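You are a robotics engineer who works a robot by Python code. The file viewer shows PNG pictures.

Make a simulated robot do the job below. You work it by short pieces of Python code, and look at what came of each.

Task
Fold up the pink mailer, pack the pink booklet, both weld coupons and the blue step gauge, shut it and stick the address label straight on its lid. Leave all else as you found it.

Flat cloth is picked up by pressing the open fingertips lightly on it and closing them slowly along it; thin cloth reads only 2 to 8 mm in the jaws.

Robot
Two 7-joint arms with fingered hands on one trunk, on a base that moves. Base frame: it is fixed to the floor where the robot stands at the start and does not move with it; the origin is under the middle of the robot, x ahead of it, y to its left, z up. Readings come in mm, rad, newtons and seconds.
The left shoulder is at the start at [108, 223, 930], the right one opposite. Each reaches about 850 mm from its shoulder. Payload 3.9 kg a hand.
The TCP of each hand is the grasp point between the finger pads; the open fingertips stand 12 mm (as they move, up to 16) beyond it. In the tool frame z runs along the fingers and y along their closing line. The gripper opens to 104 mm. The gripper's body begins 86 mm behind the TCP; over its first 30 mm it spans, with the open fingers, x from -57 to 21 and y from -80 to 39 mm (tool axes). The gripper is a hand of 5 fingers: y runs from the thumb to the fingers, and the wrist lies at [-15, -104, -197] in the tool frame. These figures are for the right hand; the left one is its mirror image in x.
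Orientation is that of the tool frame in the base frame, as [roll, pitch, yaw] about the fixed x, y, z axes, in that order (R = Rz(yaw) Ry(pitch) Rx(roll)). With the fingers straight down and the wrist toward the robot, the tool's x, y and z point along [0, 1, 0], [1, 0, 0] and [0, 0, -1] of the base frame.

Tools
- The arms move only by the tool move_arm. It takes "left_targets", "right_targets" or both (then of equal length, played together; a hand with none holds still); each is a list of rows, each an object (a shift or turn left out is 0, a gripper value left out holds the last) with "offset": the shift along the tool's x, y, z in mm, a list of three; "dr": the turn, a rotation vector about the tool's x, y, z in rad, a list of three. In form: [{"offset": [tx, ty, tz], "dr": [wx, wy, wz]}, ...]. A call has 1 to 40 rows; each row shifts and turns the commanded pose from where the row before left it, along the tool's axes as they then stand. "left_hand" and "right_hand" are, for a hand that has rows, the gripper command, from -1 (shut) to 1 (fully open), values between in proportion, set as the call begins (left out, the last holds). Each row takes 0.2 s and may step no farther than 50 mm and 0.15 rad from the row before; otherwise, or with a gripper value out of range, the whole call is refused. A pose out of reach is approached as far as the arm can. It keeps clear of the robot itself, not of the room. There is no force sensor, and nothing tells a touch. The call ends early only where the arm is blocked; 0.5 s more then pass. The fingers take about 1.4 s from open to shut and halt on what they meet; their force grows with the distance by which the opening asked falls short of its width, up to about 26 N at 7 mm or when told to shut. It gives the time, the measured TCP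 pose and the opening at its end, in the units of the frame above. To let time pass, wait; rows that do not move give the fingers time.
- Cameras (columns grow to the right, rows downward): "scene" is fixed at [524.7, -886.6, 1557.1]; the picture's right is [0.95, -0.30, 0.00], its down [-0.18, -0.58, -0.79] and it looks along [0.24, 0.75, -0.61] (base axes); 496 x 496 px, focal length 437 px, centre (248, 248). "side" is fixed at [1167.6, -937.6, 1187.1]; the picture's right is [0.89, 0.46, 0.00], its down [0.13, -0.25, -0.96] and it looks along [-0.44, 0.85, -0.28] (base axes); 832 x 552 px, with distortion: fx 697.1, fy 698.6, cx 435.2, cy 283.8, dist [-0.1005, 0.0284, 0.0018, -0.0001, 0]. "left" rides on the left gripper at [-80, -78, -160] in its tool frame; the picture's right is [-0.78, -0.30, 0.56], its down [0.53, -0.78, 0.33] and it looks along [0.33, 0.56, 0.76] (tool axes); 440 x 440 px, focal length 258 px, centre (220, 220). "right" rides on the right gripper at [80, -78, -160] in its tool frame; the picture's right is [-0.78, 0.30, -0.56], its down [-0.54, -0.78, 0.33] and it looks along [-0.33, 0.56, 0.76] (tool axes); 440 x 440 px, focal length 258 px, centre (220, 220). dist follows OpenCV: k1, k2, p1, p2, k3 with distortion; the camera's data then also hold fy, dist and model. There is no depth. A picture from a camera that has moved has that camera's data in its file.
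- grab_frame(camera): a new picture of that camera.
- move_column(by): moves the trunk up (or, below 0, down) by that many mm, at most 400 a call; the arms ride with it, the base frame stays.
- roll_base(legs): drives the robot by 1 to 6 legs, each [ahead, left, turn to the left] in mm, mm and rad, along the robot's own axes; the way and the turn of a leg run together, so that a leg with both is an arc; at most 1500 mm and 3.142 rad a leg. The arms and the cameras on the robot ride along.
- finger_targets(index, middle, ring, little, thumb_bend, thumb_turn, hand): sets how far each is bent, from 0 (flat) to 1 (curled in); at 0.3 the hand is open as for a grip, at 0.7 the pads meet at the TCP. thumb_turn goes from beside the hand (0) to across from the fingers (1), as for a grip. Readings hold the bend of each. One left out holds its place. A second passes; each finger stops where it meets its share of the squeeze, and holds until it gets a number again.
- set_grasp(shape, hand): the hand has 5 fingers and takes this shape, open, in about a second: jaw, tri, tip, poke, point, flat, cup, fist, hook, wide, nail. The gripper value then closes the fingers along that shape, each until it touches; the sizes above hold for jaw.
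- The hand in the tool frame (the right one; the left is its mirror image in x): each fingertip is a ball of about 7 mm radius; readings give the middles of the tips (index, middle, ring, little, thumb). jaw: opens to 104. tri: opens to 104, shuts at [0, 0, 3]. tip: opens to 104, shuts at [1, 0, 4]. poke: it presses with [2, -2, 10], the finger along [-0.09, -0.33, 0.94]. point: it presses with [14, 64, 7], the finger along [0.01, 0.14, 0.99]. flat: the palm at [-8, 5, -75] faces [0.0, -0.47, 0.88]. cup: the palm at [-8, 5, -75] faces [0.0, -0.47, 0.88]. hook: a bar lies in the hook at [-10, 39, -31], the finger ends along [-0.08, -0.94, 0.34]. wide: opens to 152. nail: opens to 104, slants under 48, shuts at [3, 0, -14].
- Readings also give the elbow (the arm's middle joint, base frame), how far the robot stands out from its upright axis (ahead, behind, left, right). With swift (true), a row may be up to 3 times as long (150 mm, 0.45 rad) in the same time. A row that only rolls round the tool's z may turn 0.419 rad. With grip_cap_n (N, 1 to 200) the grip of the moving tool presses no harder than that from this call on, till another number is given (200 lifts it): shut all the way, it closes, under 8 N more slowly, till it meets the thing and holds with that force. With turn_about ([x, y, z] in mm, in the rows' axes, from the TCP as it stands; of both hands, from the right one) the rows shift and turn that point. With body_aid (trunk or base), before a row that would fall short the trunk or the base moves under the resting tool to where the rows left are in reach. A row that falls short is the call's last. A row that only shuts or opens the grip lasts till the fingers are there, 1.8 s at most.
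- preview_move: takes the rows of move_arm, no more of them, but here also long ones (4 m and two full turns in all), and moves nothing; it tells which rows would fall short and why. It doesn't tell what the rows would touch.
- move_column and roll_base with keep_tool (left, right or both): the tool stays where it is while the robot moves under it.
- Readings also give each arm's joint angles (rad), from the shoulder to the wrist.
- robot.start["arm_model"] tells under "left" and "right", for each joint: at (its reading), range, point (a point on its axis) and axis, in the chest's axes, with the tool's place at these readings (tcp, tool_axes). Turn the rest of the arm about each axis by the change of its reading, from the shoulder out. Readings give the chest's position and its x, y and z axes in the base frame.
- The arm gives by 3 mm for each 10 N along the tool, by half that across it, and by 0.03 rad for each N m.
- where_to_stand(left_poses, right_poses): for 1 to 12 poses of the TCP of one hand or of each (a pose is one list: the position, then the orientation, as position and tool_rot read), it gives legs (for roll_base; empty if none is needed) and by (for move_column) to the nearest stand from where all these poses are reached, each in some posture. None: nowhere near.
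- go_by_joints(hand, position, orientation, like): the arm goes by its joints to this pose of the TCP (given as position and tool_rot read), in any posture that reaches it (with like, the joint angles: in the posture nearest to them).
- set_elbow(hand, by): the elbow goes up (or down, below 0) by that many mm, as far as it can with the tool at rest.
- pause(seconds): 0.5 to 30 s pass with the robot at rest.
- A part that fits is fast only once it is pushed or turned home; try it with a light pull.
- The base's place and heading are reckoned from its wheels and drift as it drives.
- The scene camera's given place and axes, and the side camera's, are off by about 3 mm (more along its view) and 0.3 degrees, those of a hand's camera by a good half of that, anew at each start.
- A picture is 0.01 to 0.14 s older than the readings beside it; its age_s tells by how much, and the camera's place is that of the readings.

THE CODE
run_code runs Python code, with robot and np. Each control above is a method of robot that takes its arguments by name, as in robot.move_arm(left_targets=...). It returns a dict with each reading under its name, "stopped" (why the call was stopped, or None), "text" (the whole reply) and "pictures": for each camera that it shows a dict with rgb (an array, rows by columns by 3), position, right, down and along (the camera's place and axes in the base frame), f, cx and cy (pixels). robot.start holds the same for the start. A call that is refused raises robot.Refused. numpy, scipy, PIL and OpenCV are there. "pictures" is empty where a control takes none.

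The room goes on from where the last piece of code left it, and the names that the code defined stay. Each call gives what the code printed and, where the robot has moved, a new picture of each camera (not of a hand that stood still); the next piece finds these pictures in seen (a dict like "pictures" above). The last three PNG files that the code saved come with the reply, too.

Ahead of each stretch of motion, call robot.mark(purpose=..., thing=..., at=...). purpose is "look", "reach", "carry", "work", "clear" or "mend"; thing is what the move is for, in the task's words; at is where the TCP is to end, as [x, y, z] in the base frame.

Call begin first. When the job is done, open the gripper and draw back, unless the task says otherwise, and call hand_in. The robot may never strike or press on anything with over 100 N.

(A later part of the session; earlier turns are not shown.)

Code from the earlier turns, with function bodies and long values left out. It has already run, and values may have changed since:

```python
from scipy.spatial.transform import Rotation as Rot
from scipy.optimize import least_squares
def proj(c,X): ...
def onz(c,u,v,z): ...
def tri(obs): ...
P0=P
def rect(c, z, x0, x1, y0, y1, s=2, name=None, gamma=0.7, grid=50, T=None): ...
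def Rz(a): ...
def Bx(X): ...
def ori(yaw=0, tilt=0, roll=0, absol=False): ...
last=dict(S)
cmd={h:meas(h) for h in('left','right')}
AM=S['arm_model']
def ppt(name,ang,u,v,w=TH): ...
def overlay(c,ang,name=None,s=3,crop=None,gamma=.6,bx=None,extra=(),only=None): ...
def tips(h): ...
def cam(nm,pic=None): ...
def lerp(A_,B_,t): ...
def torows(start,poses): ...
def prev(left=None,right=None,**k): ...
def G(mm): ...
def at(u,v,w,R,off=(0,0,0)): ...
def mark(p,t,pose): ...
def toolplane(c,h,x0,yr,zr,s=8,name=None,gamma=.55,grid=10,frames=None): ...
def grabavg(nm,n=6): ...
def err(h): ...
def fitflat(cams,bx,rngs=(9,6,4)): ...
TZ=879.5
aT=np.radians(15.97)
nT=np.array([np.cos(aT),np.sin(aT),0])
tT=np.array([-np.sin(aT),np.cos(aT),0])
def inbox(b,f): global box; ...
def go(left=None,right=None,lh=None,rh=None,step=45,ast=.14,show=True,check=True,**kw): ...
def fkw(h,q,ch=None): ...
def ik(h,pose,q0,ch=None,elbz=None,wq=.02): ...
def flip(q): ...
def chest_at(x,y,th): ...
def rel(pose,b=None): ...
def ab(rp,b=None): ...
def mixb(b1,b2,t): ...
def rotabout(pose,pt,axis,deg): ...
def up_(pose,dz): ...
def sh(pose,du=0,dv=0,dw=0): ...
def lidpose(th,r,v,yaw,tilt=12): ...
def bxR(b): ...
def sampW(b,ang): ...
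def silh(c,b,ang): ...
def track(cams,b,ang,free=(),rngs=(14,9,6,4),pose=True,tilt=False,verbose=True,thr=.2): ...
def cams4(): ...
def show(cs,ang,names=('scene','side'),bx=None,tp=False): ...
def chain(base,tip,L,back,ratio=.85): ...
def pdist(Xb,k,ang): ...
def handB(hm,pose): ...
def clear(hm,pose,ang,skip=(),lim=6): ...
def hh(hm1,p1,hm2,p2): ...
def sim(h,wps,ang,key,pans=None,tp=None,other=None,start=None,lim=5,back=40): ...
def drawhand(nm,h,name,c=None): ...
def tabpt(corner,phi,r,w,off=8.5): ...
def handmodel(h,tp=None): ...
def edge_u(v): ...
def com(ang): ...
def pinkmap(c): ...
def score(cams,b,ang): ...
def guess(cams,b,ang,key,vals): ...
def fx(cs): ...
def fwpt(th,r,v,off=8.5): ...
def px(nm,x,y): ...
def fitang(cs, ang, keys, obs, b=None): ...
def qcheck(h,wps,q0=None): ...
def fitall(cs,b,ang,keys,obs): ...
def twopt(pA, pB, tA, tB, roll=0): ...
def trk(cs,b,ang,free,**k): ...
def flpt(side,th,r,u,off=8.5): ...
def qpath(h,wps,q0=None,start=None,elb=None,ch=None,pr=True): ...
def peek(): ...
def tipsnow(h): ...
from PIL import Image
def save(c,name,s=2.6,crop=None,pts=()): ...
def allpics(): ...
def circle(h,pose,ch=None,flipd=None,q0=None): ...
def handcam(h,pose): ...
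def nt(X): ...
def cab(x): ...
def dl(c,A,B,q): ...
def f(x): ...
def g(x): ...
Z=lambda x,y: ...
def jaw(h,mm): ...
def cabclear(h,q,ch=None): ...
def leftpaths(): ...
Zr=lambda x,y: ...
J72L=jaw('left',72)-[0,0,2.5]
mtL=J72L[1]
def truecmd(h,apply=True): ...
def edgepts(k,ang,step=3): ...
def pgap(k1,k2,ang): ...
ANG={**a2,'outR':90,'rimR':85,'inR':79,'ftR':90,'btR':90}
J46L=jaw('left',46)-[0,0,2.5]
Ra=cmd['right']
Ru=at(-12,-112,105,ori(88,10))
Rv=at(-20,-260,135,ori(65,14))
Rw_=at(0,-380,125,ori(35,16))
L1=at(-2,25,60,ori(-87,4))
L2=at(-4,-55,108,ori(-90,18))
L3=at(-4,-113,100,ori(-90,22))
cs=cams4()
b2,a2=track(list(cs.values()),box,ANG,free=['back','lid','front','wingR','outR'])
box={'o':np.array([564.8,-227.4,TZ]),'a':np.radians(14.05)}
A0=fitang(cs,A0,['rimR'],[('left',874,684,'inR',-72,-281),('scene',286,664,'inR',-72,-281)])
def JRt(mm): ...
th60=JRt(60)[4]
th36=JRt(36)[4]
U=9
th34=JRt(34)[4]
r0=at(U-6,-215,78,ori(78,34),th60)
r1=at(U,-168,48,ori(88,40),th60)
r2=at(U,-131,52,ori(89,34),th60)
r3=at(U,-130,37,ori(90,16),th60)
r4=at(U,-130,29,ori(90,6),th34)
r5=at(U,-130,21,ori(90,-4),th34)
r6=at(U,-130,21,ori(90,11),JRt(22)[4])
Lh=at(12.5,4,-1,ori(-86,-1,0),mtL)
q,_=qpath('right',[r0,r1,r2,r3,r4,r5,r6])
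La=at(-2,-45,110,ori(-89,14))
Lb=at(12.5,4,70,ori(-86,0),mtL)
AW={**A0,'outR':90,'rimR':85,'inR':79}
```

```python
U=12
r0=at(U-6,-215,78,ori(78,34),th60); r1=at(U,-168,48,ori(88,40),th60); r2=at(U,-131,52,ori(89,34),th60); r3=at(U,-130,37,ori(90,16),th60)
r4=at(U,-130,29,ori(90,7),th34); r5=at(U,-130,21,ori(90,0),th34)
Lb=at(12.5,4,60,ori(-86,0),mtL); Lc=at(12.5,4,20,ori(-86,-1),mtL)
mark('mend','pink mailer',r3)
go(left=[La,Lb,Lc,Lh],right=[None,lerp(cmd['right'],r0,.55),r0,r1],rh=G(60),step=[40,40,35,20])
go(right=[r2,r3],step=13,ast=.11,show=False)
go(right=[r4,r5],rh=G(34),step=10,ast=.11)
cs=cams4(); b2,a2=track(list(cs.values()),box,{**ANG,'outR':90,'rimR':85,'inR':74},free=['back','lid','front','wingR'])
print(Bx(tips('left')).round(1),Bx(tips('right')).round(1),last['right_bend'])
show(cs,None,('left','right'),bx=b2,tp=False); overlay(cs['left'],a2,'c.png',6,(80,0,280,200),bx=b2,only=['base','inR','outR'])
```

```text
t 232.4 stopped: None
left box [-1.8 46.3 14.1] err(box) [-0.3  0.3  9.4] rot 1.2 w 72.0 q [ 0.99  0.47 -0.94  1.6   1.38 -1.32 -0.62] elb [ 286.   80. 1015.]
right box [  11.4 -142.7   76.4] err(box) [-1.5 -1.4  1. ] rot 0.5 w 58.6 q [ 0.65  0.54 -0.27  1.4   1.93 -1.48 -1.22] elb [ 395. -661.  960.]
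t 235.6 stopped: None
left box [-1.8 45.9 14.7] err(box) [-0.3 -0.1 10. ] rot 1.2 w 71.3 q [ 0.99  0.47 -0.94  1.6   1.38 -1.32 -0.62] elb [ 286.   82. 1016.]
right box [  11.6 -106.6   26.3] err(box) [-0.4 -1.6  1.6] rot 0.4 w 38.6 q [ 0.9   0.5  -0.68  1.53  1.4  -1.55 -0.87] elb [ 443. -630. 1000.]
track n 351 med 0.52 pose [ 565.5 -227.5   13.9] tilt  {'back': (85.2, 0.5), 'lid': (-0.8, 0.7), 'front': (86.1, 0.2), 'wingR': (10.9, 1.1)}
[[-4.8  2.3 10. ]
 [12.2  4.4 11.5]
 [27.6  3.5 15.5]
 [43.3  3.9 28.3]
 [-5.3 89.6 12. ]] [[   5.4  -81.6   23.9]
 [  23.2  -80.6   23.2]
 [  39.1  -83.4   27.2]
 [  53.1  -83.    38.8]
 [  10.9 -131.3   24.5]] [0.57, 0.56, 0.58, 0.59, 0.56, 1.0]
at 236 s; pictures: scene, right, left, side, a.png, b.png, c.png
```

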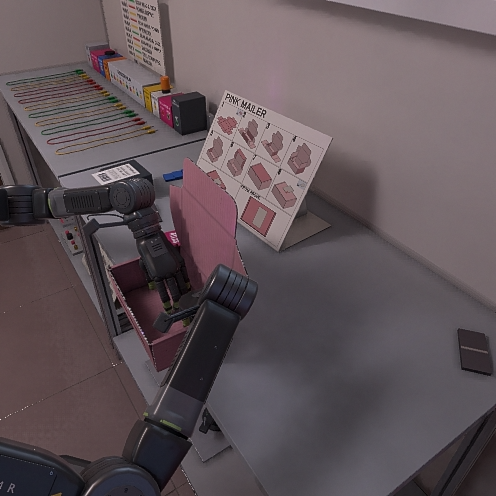

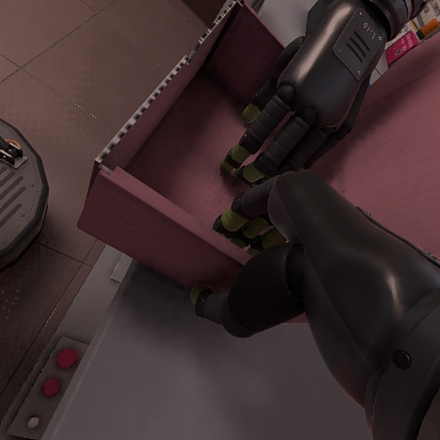

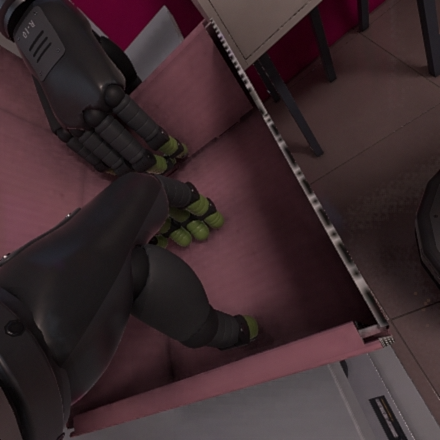

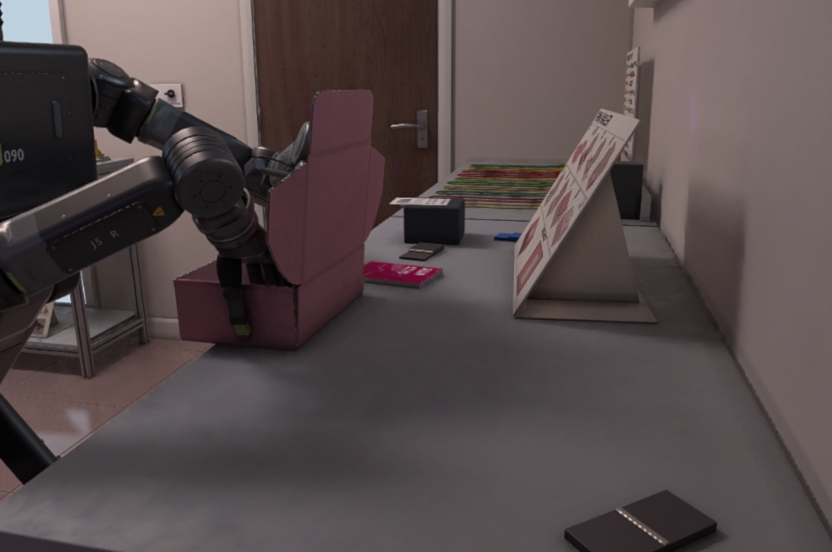

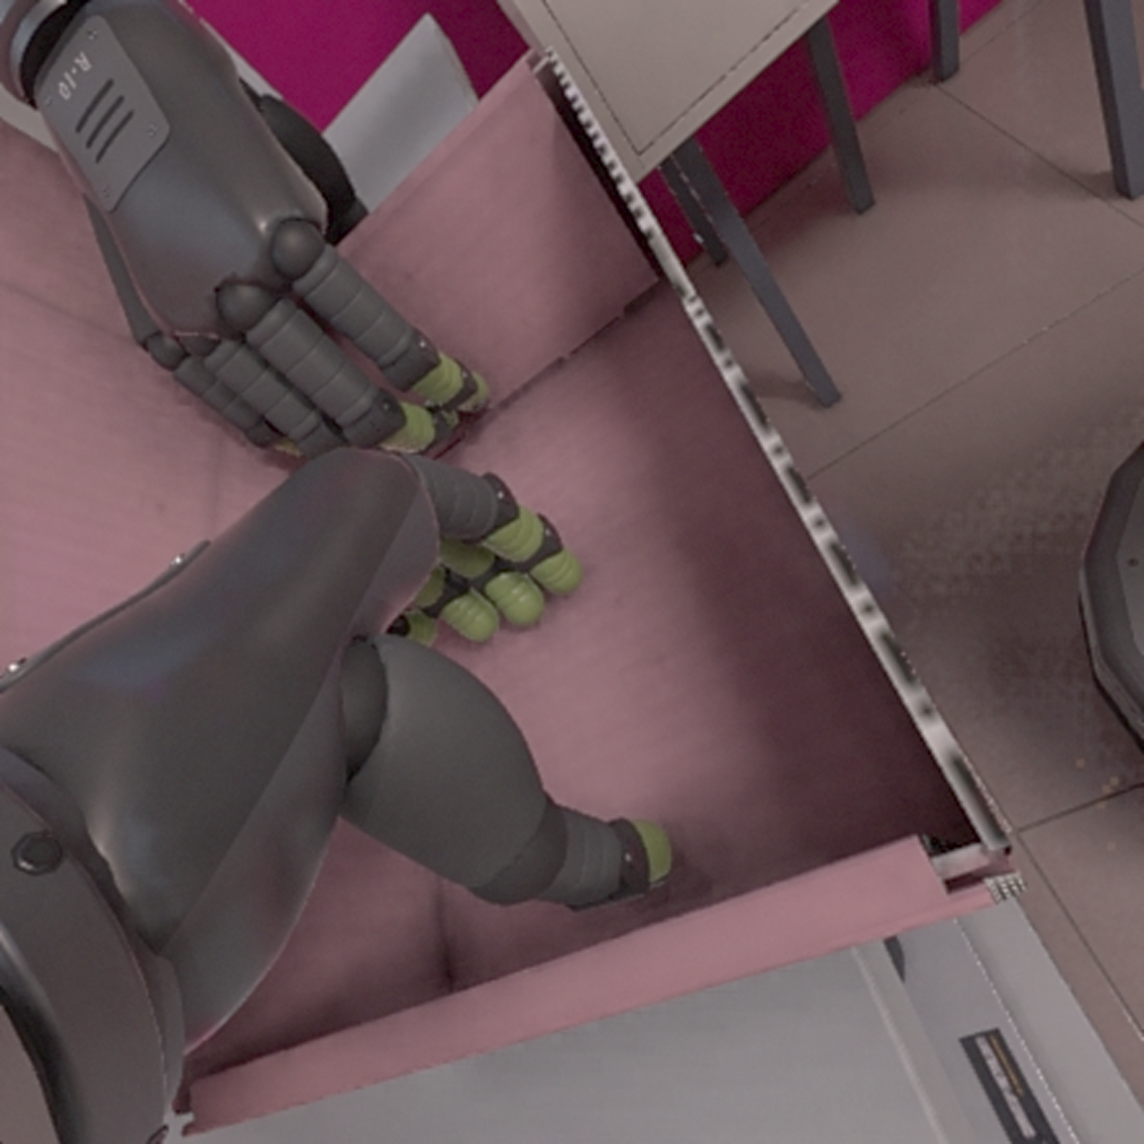

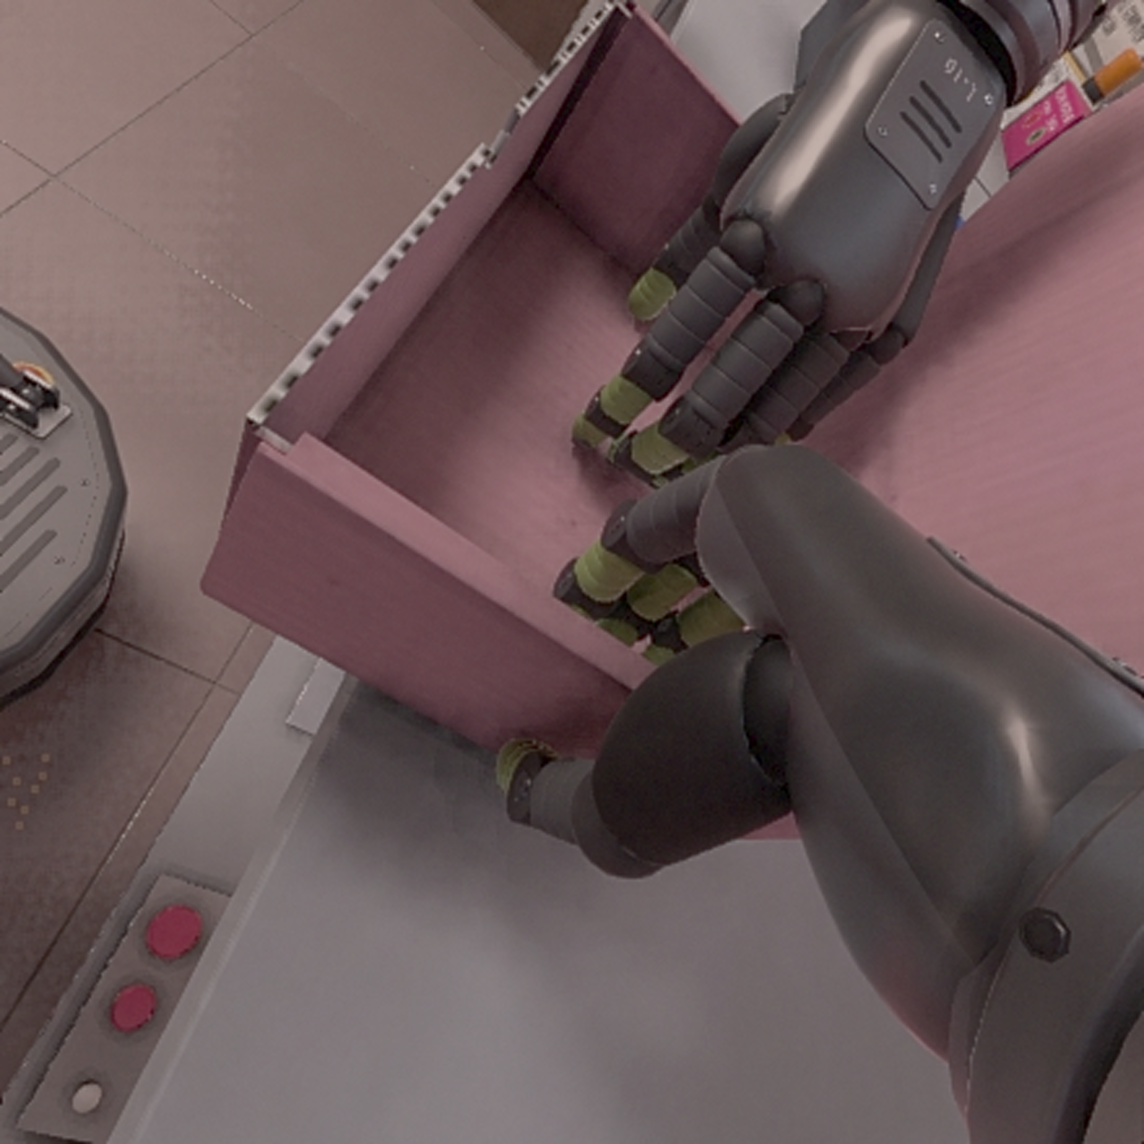

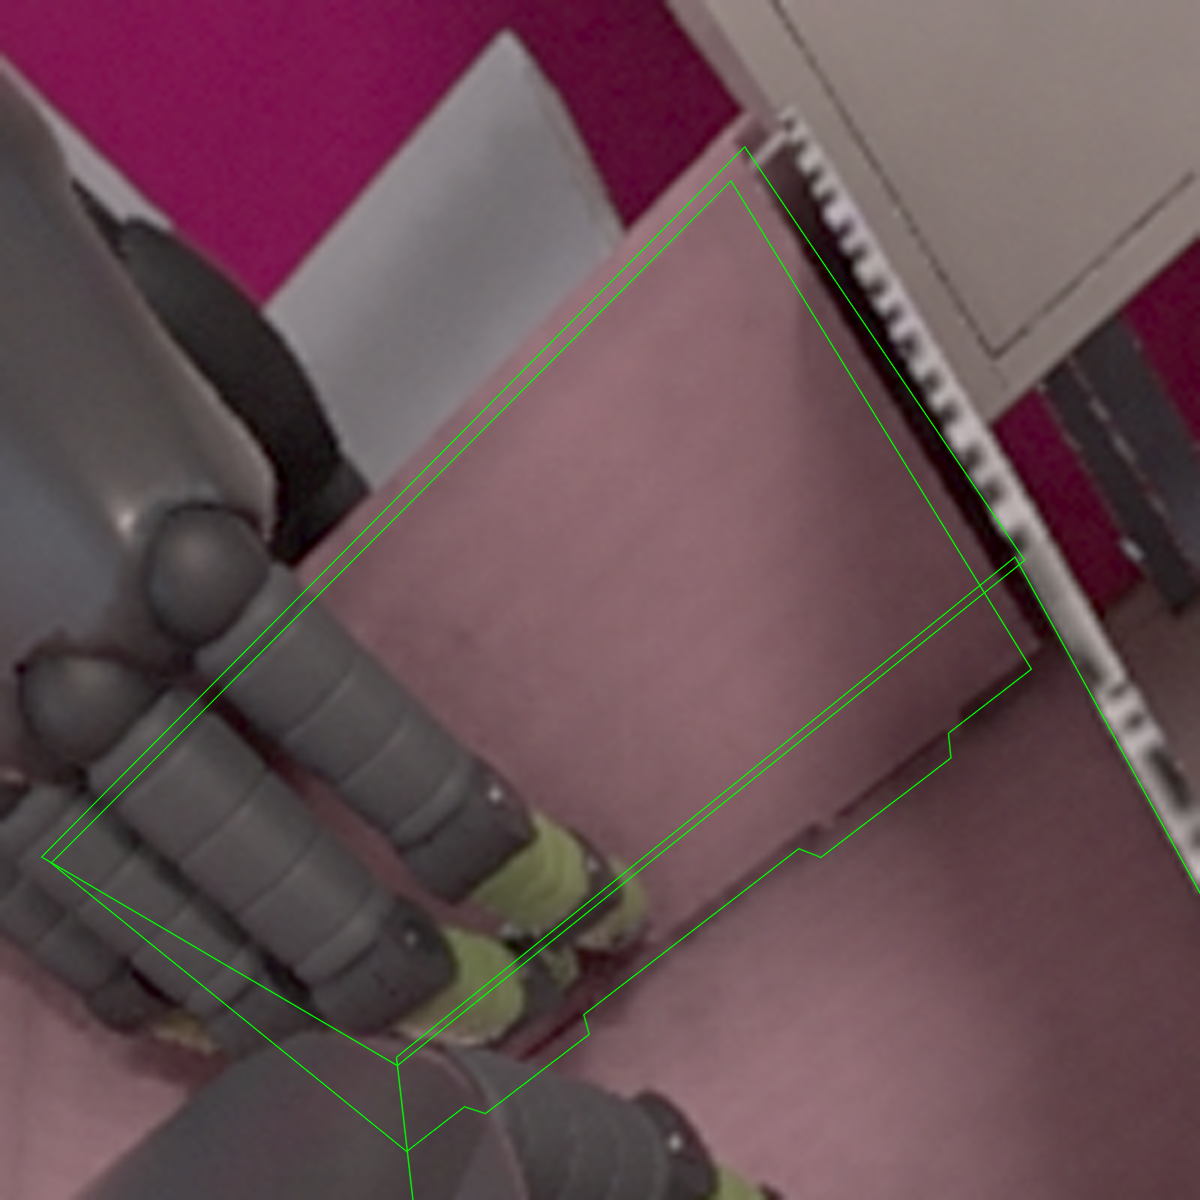

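```python
pA=at(U,-108,24,ori(90,2)); pB=at(U,-110,26,ori(90,8)); pC=at(U,-113,29,ori(90,14))
mark('work','pink mailer',pC)
go(right=[pA,pA,pA,pB,pC,pC,pC,pC],rh=-1,step=7,ast=.055)
cs=cams4()
print(Bx(tips('left')).round(1),Bx(tips('right')).round(1),last['right_bend'])
show(cs,None,('left','right'),bx=b2,tp=False); overlay(cs['left'],a2,'c.png',6,(80,0,280,200),bx=b2,only=['base','inR','outR'])
```

```text
t 238.9 stopped: None
left box [-1.9 46.1 14.8] err(box) [-0.4  0.1 10.1] rot 1.5 w 72.0 q [ 0.98  0.48 -0.94  1.6   1.38 -1.32 -0.62] elb [ 288.   81. 1017.]
right box [  12.3 -117.2   27.4] err(box) [ 0.3 -4.2 -1.6] rot 0.8 w 15.5 q [ 0.79  0.54 -0.55  1.49  1.57 -1.48 -1.02] elb [ 421. -648.  985.]
[[-4.9  2.5 10.3]
 [12.1  4.6 11.8]
 [27.5  3.7 15.8]
 [43.2  4.2 28.6]
 [-5.3 89.8 11.9]] [[   7.6 -104.7   27. ]
 [  23.5 -105.6   29.1]
 [  39.  -104.5   31.6]
 [  55.6 -106.4   42.7]
 [  12.  -128.7   23.7]] [0.68, 0.68, 0.66, 0.66, 0.64, 1.0]
at 239 s; pictures: scene, right, side, a.png, b.png, c.png
```

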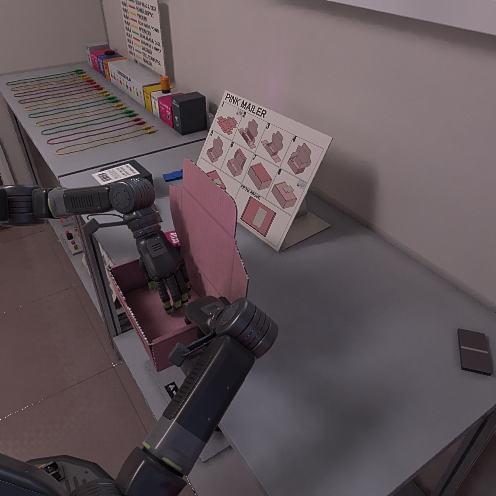

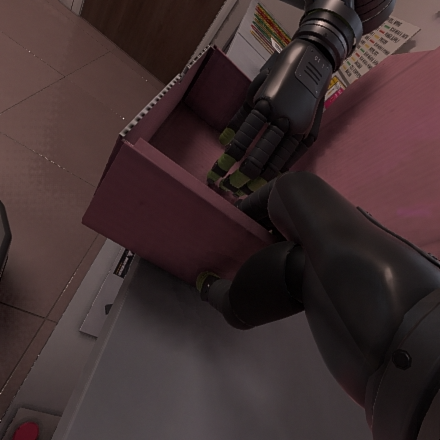

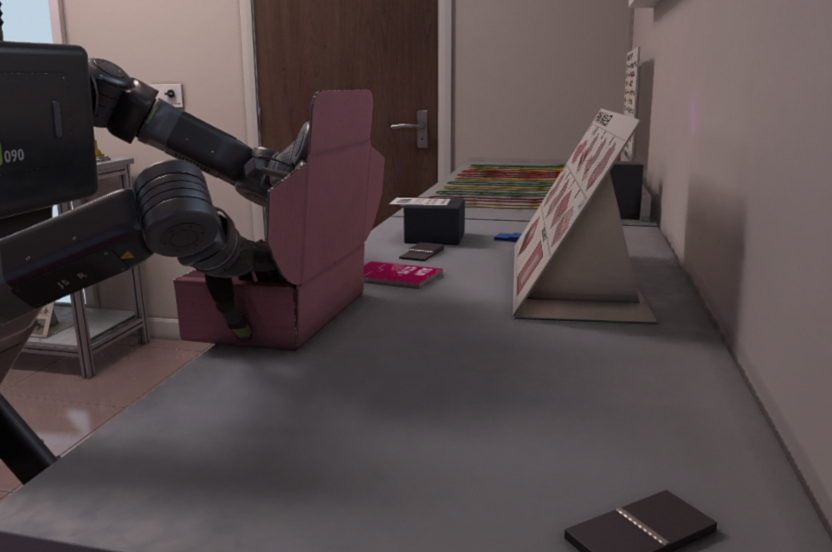

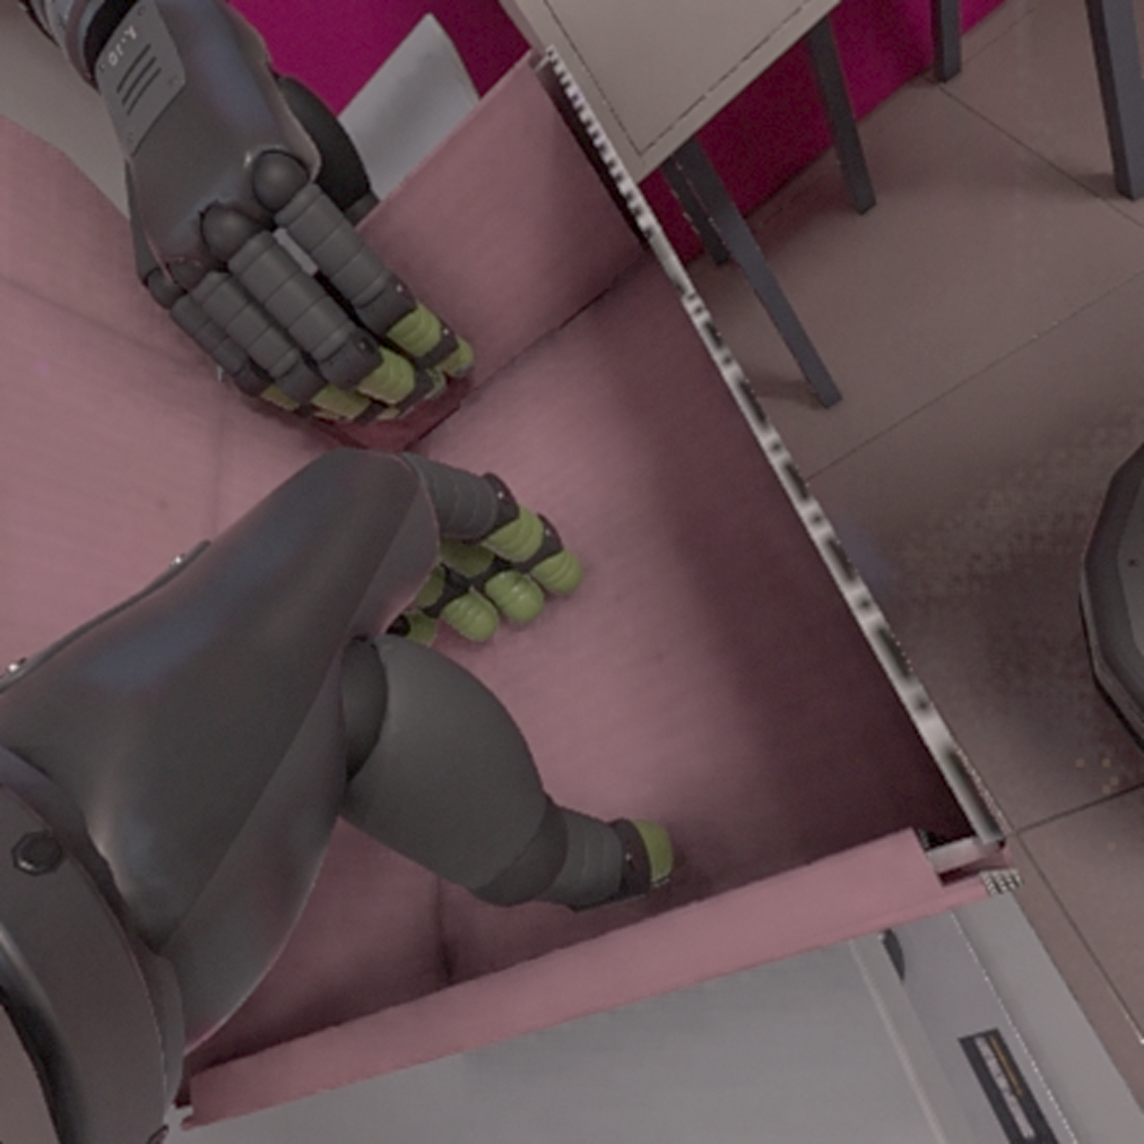

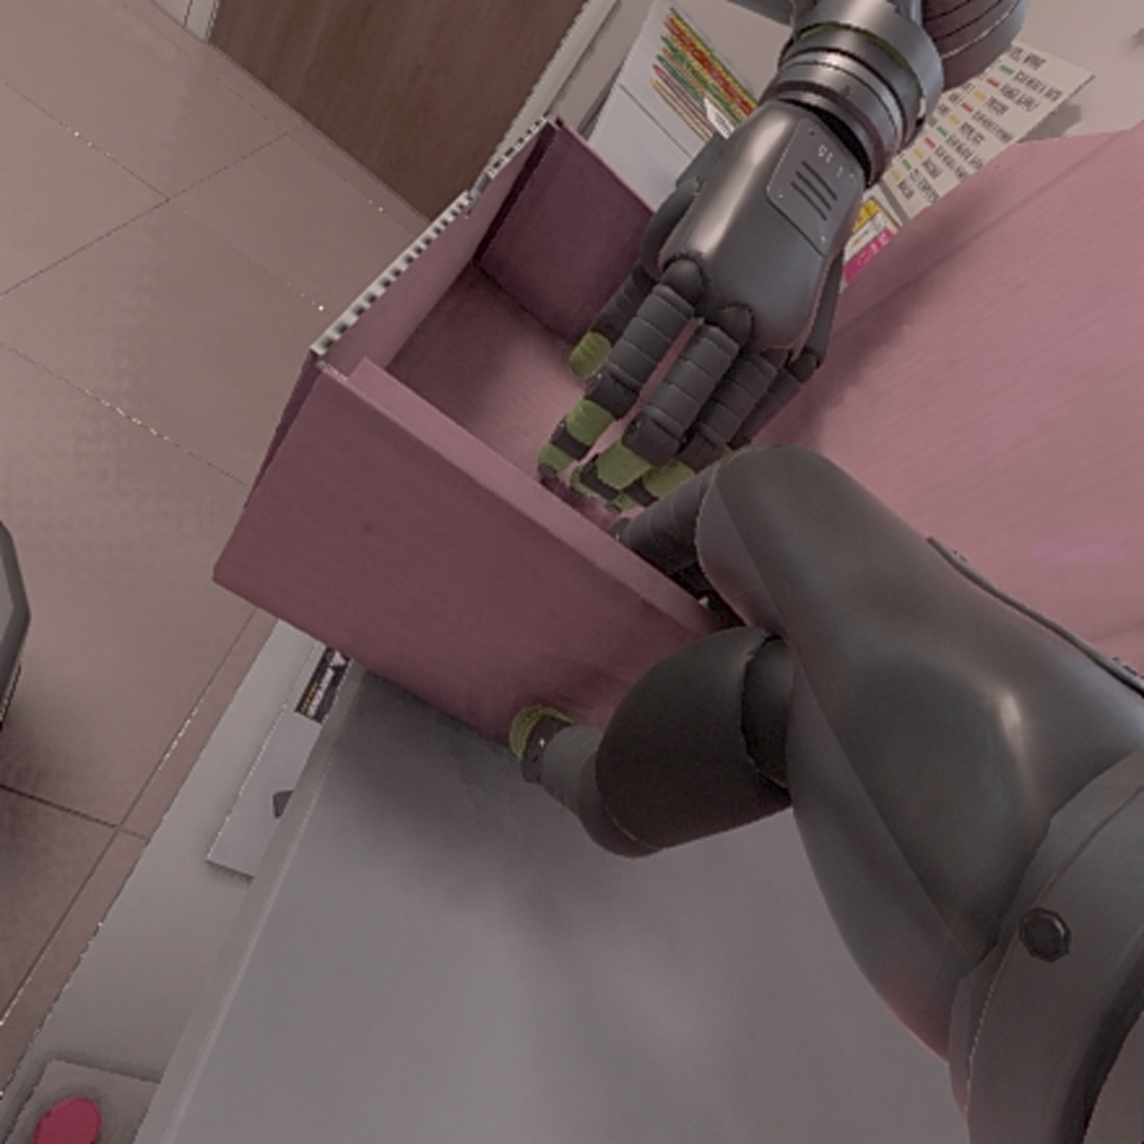

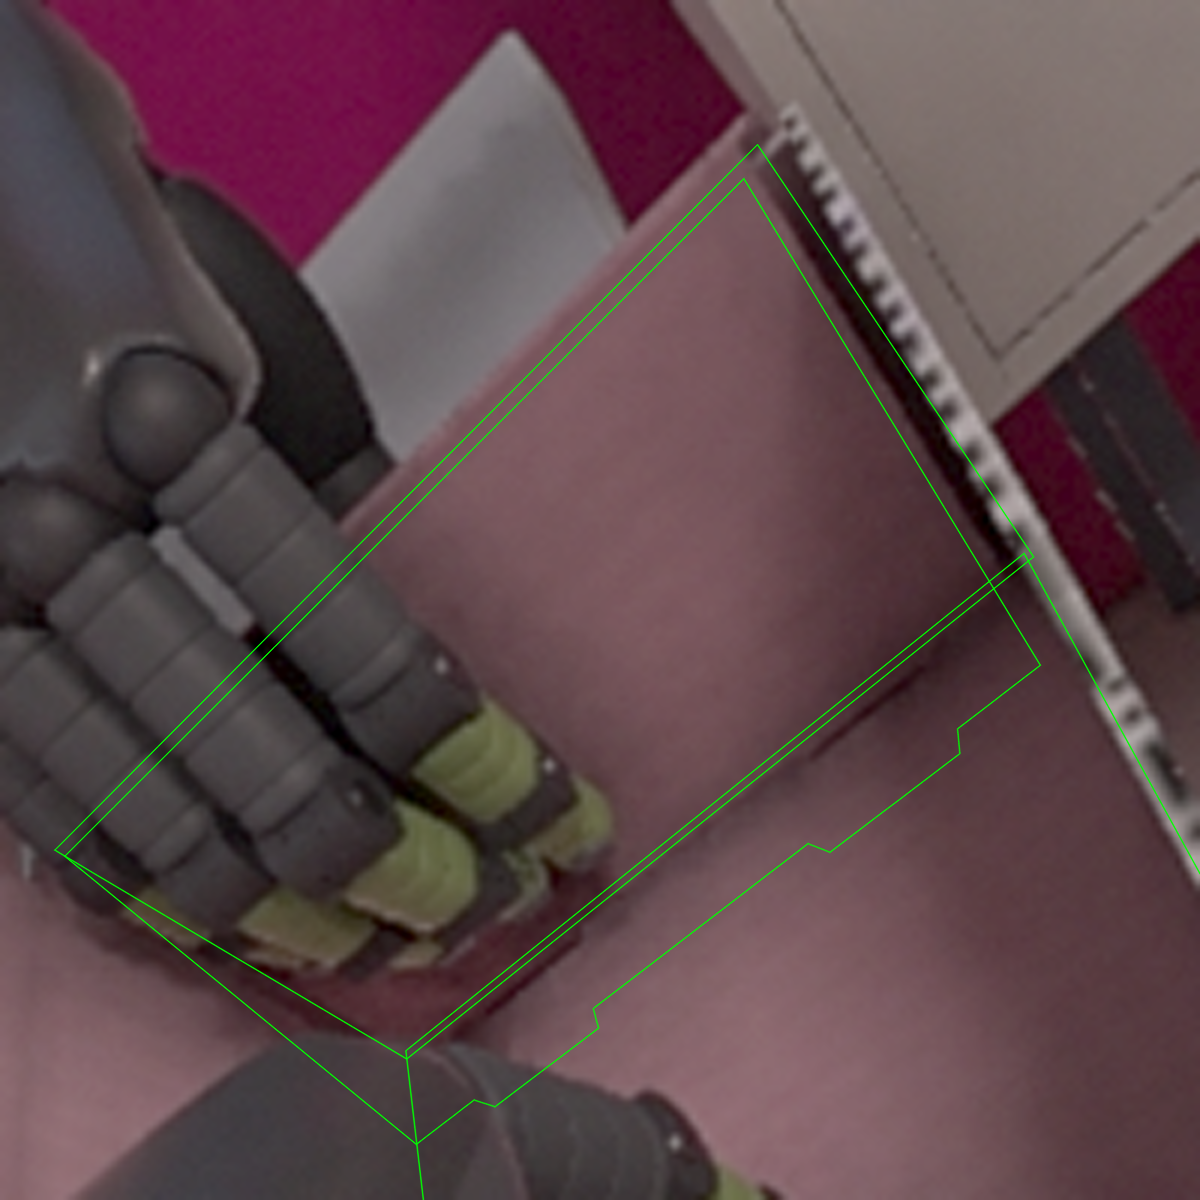

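```python
ANG={**a2,'outR':90,'rimR':90,'inR':90,'ftR':90,'btR':90}; box=b2
print({k:robot.start[k] for k in('chest position','chest axes','trunk travel left (down, up)','stands out')}); print(last['chest position'],last['chest axes'],last['trunk travel left (down, up)'],last['robot x, y, heading'])
print(type(P0),list(P0.keys()))
s0={k:cam(k,P0[k]) for k in('scene','side')}
def tile(ims,name,cols=2):
    h=max(i.shape[0] for i in ims); w=max(i.shape[1] for i in ims); rows=(len(ims)+cols-1)//cols
    T_=np.zeros((rows*h,cols*w,3),np.uint8)
    for k,i in enumerate(ims): T_[(k//cols)*h:(k//cols)*h+i.shape[0],(k%cols)*w:(k%cols)*w+i.shape[1]]=i
    Image.fromarray(T_).save(name)
overlay(s0['scene'],None,'a.png',10,(85,150,215,270),gamma=.6)
overlay(s0['side'],None,'b.png',7,(335,185,535,300),gamma=.55)
tile([overlay(s0['scene'],None,None,10,(440,315,496,385),gamma=.5),overlay(cs['side'],None,None,4,(550,470,740,552),gamma=.4)],'c.png')
```

```text
{'chest position': [74.1, -0.2, 943.5], 'chest axes': [[0.9375, -0.0002, -0.3479], [0.0, 1.0, -0.0006], [0.3479, 0.0006, 0.9375]], 'trunk travel left (down, up)': [-75.0, 316.0], 'stands out': [568.0, 452.0, 503.0, 440.0]}
[87.9, -336.2, 1181.4] [[0.9709, 0.237, -0.0346], [-0.2371, 0.9715, 0.0009], [0.0338, 0.0074, 0.9994]] [-296.0, 96.0] [109.3, -330.7, 0.24]
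<class 'dict'> ['scene', 'right', 'left', 'side']
at 239 s; pictures: a.png, b.png, c.png
```

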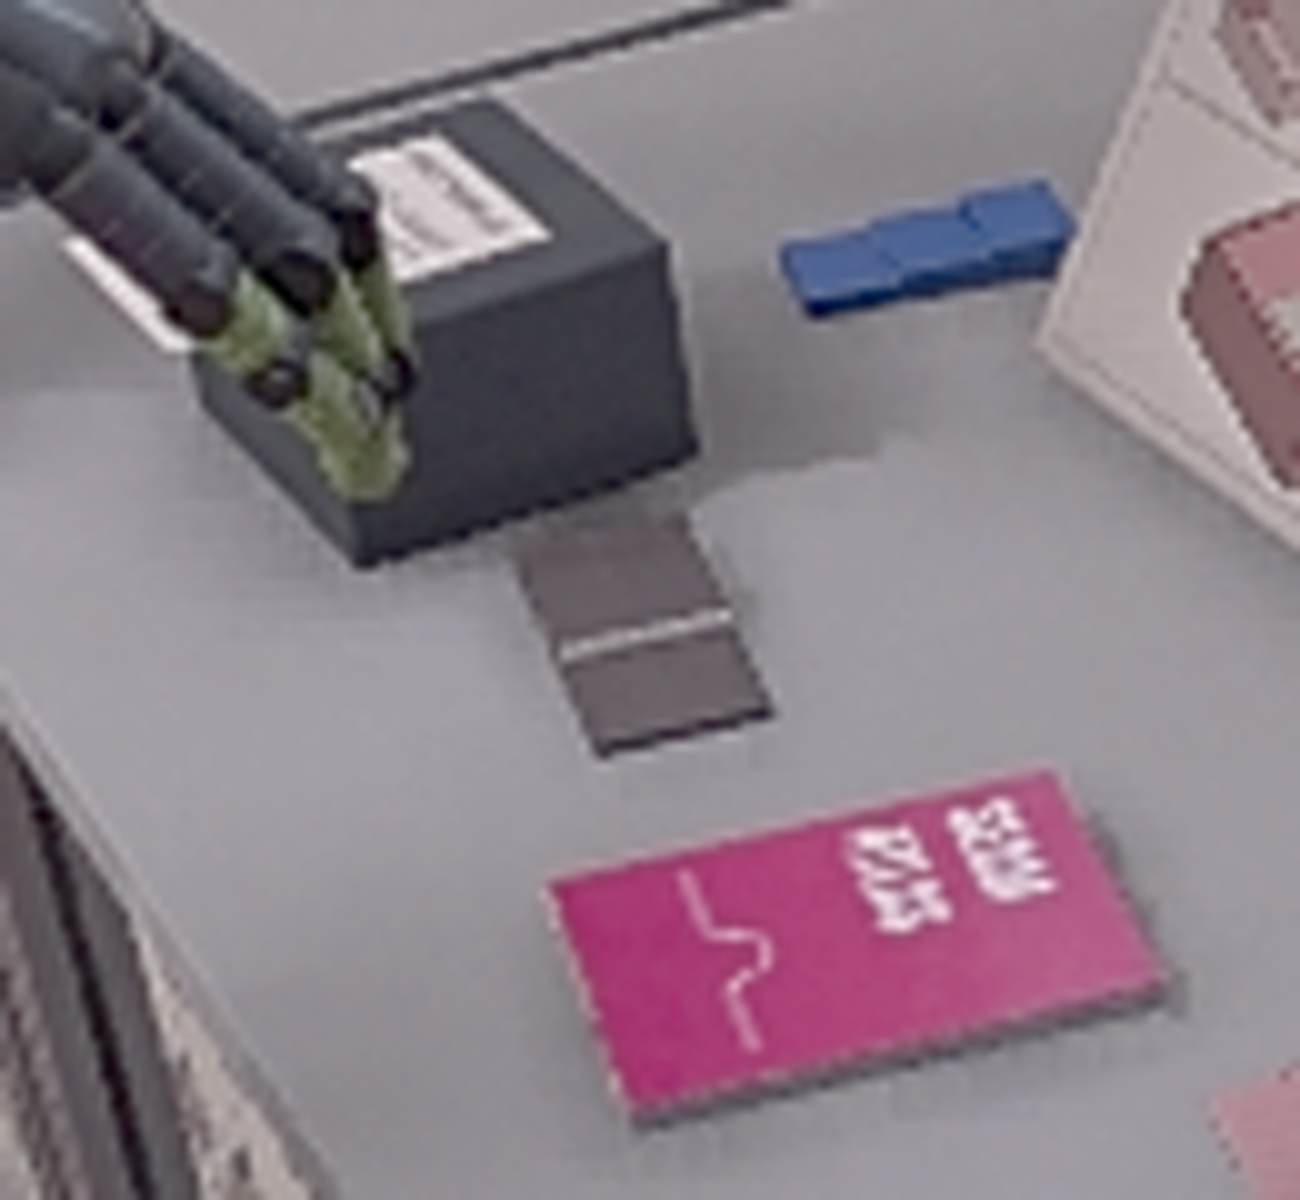

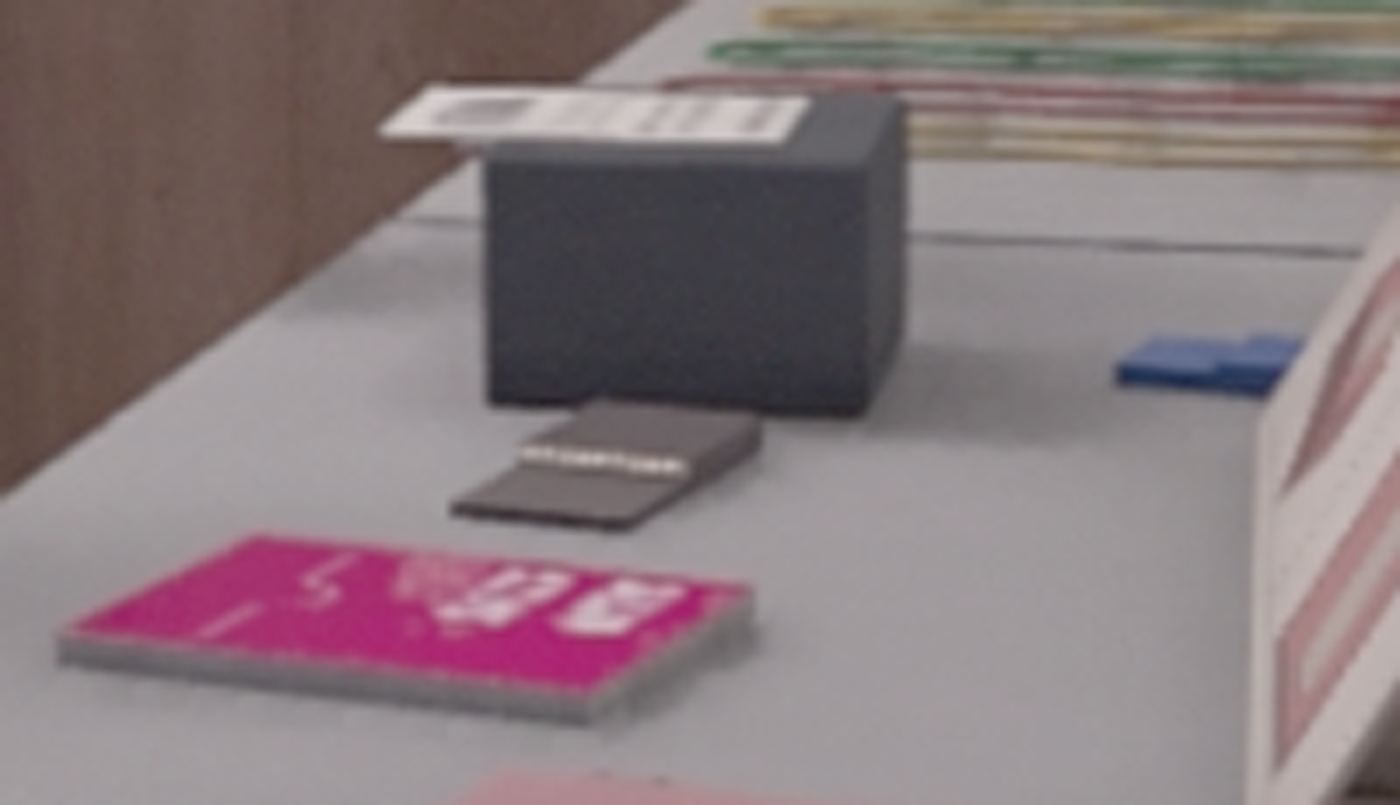

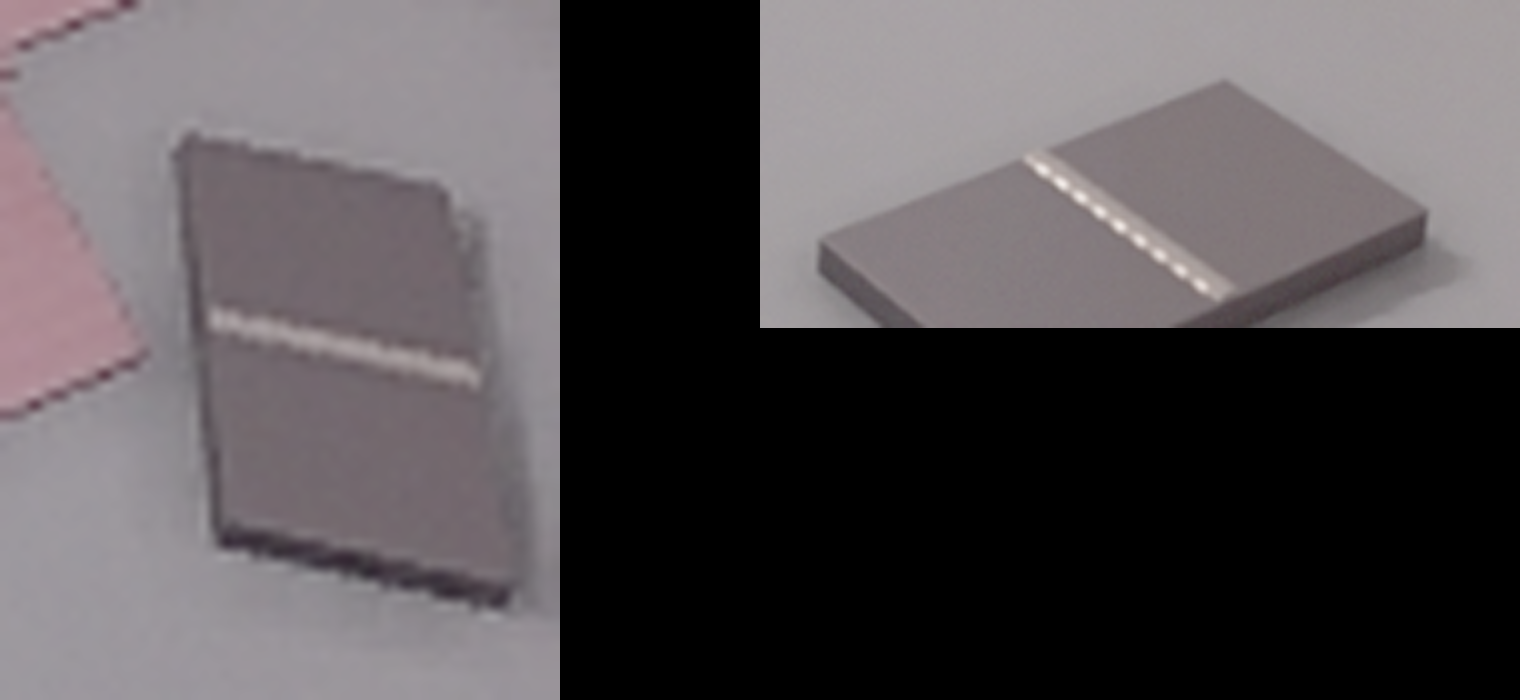

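```python
def cp(o,s,x,y): return np.array([o[0]+(x+.5)/s-.5,o[1]+(y+.5)/s-.5])
def fitblk(obs,x0,fix=None):
    # obs: (cam, uv, sa, sb, zi)  corner at (sa*L/2, sb*W/2), height x[5+zi] (zi<0: table)
    fix=fix or {}
    def pts(x): return [np.array([x[0],x[1],TZ])+Rz(np.radians(x[2]))@[sa*x[3]/2,sb*x[4]/2,0 if zi<0 else x[5+zi]] for c,uv,sa,sb,zi in obs]
    def f(x): return np.concatenate([proj(o[0],P[None])[0]-o[1] for o,P in zip(obs,pts(x))]+[[(x[k]-v)*20 for k,v in fix.items()]])
    s=least_squares(f,x0,loss='soft_l1'); print(s.x.round(1),'nt',nt(np.array([s.x[0],s.x[1],TZ]))[:2],'res',np.abs(s.fun).max().round(1),np.sqrt((s.fun**2).mean()).round(2)); return s.x
A=lambda x,y:(s0['scene'],cp((85,150),10,x,y)); B=lambda x,y:(s0['side'],cp((335,185),7,x,y))
BK=fitblk([(*A(548,882),-1,1,0),(*A(1055,768),1,1,0),(*A(1165,982),1,-1,0),(*A(630,1108),-1,-1,0),(*B(250,537),-1,1,0),(*B(752,586),1,1,0),(*B(595,692),1,-1,0),(*B(58,635),-1,-1,0),(*B(595,722),1,-1,-1),(*B(58,662),-1,-1,-1)],[605,20,0,140,100,8])
C1=fitblk([(*A(595,745),-1,1,0),(*A(600,757),-1,1,-1),(*A(770,705),-1,-1,0),(*A(688,510),1,-1,1),(*A(515,540),1,1,1),(*B(452,505),-1,1,0),(*B(637,515),-1,-1,0),(*B(452,517),-1,1,-1),(*B(635,528),-1,-1,-1),(*B(595,400),1,1,1),(*B(762,412),1,-1,1),(*B(762,440),1,-1,-1)],[570,177,90,100,55,4,8])
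GA=fitblk([(*A(781,248),-1,1,0),(*A(807,298),-1,-1,0),(*A(812,318),-1,-1,-1),(*A(1045,182),1,1,1),(*A(1076,230),1,-1,1),(*B(1118,364),-1,-1,0),(*B(1118,386),-1,-1,-1),(*B(1155,338),-1,1,0)],[690,374,0,95,40,8,18])
DS=fitblk([(*A(358,568),-1,-1,-1),(*A(697,450),1,-1,-1),(*A(668,242),1,-1,0),(*A(483,97),1,1,0),(*A(200,400),-1,1,-1),(*B(488,405),-1,-1,-1),(*B(865,415),1,-1,-1),(*B(488,165),-1,-1,0),(*B(865,170),1,-1,0),(*B(905,98),1,1,0)],[500,310,15,120,100,80])
LB=fitblk([(*A(68,245),-1,1,0),(*A(440,137),1,1,0),(*A(550,235),1,-1,0),(*A(180,350),-1,-1,0),(*B(380,131),-1,-1,0),(*B(428,87),-1,1,0),(*B(812,98),1,1,0),(*B(786,142),1,-1,0)],[480,310,15,120,70,80])
A2=lambda x,y:(s0['scene'],cp((440,315),10,x,y)); B2=lambda x,y:(s0['side'],cp((550,470),4,x-760,y))
C2=fitblk([(*A2(190,135),1,1,0),(*A2(445,187),1,-1,0),(*A2(512,585),-1,-1,0),(*A2(225,525),-1,1,0),(*B2(820,240),-1,1,0),(*B2(1224,78),1,1,0),(*B2(1427,208),1,-1,0),(*B2(820,268),-1,1,-1),(*B2(1425,243),1,-1,-1)],[1105,-495,56,100,55,8])
print('card corner',tri([(s0['scene'],*cp((85,150),10,1038,348)),(s0['side'],*cp((335,185),7,1255,430))]),onz(s0['scene'],*cp((85,150),10,1038,348),TZ))
```

```text
[604.9  13.4   5.2 134.5  96.9   8.3] nt [ 585. -154.] res 1.0 0.37
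[572.5 173.5  96.5  96.8  49.6   4.1  11.2] nt [598.   9.] res 1.8 0.52
[688.5 365.7   4.8  87.8  35.4   7.2  14. ] nt [763. 162.] res 0.2 0.12
[529.9 309.7  19.5 106.5 117.5  70.9] nt [595. 152.] res 0.8 0.43
[504.3 293.7  20.2 114.5  75.9  76.3] nt [566. 144.] res 0.6 0.27
[1109.  -496.4   56.2   99.6   49.4    7.2] nt [ 930. -782.] res 1.3 0.49
card corner (array([708.7, 293.5, 885.1]), [1.4, 1.4]) [711.16457094 305.88376316 879.5       ]
at 239 s; pictures: none, as the robot has not moved
```

```python
print(np.array(AM['left']['range']).T, np.array(AM['right']['range']).T)
def xy(n,t): return (n*nT+t*tT)[:2]
def chest_of(n,t,th,z):
    k=(1181-z)/(1181-943.5); x=-22+96*k; pit=np.radians(2+18.4*k)
    p=np.array([*xy(n,t),0])+Rz(th)@[x,0,z]; return p,Rz(th)@Rot.from_euler('y',pit).as_matrix()
c2g=lambda ro:(np.array([1109,-496.4,TZ+11]),ori(-33.8,0,ro,absol=True))
r=robot.where_to_stand(right_poses=[[*map(float,c2g(20)[0]),*map(float,Rot.from_matrix(c2g(20)[1]).as_euler('xyz'))]]); print(r['text'])
for ro in(0,12,20,28):
    print(ro,Bx((JRt(50)@c2g(ro)[1].T+c2g(ro)[0]))[:,2].round(1))
    for t_,z in[(-400,1060),(-400,1000),(-400,945),(-480,1000),(-480,945),(-400,880)]:
        ch=chest_of(130,t_,aT,z); S_=ch[0]+ch[1]@np.array(AM['right']['point'][1]); wr=c2g(ro)[0]+c2g(ro)[1]@[-15,-104,-197]
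        print('   ',t_,z,'S',nt(S_),'d',np.linalg.norm(wr-S_).round())
```

```text
[[-1.15192 -0.40143 -2.56563  0.03491 -2.86234 -2.00713 -3.00197]
 [ 2.96706  2.56563  2.56563  2.51327  2.86234  2.00713  3.00197]] [[-1.15192 -0.40143 -2.56563  0.03491 -2.86234 -2.00713 -3.00197]
 [ 2.96706  2.56563  2.56563  2.51327  2.86234  2.00713  3.00197]]
legs: [[150.0, -150.0, 0.0], [0.0, 0.0, 0.524]]
by: -100.0
0 [ 6.   5.5  9.5 24.9  7. ]
    -400 1060 S [ 194. -624. 1053.] d 664.0
    -400 1000 S [ 217. -624.  990.] d 648.0
    -400 945 S [ 238. -624.  932.] d 638.0
    -480 1000 S [ 217. -704.  990.] d 642.0
    -480 945 S [ 238. -704.  932.] d 632.0
    -400 880 S [ 263. -624.  864.] d 635.0
12 [ 7.3  3.3  3.8 15.7  7.1]
    -400 1060 S [ 194. -624. 1053.] d 638.0
    -400 1000 S [ 217. -624.  990.] d 620.0
    -400 945 S [ 238. -624.  932.] d 611.0
    -480 1000 S [ 217. -704.  990.] d 611.0
    -480 945 S [ 238. -704.  932.] d 601.0
    -400 880 S [ 263. -624.  864.] d 608.0
20 [8.3 2.1 0.2 9.5 7.2]
    -400 1060 S [ 194. -624. 1053.] d 621.0
    -400 1000 S [ 217. -624.  990.] d 603.0
    -400 945 S [ 238. -624.  932.] d 594.0
    -480 1000 S [ 217. -704.  990.] d 591.0
    -480 945 S [ 238. -704.  932.] d 581.0
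    -400 880 S [ 263. -624.  864.] d 590.0
28 [ 9.4  1.  -3.2  3.3  7.5]
    -400 1060 S [ 194. -624. 1053.] d 606.0
    -400 1000 S [ 217. -624.  990.] d 588.0
    -400 945 S [ 238. -624.  932.] d 577.0
    -480 1000 S [ 217. -704.  990.] d 573.0
    -480 945 S [ 238. -704.  932.] d 562.0
    -400 880 S [ 263. -624.  864.] d 573.0
at 239 s; pictures: scene, side
```

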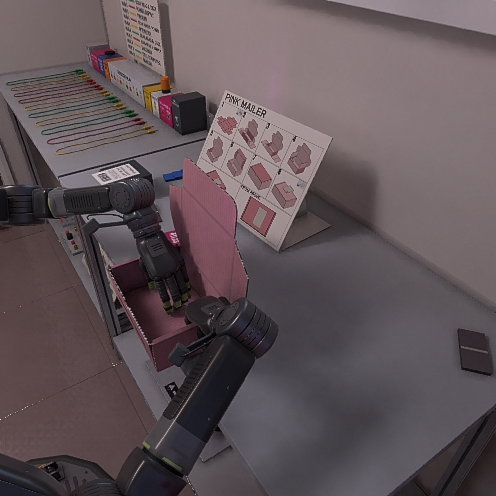

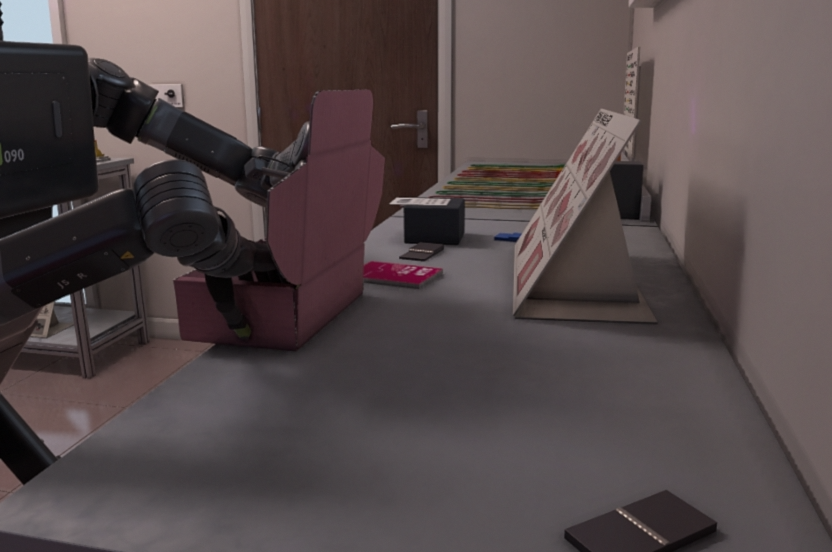

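```python
x0,y0,t0=last['robot x, y, heading']
T_=((x0,y0),t0)
ims=[rect(cs['scene'],z,-100,600,-400,500,.9,None,.5,100,T_) for z in(150,250)]
ims+=[rect(cam('scene',P0['scene']),z,-100,600,-500,400,.9,None,.5,100) for z in(150,250)]
tile(ims,'a.png')
overlay(cs['scene'],None,'b.png',4,(0,200,280,496),gamma=.5)
overlay(s0['scene'],None,'c.png',4,(0,200,280,496),gamma=.5)
```

```text
at 239 s; pictures: a.png, b.png, c.png
```

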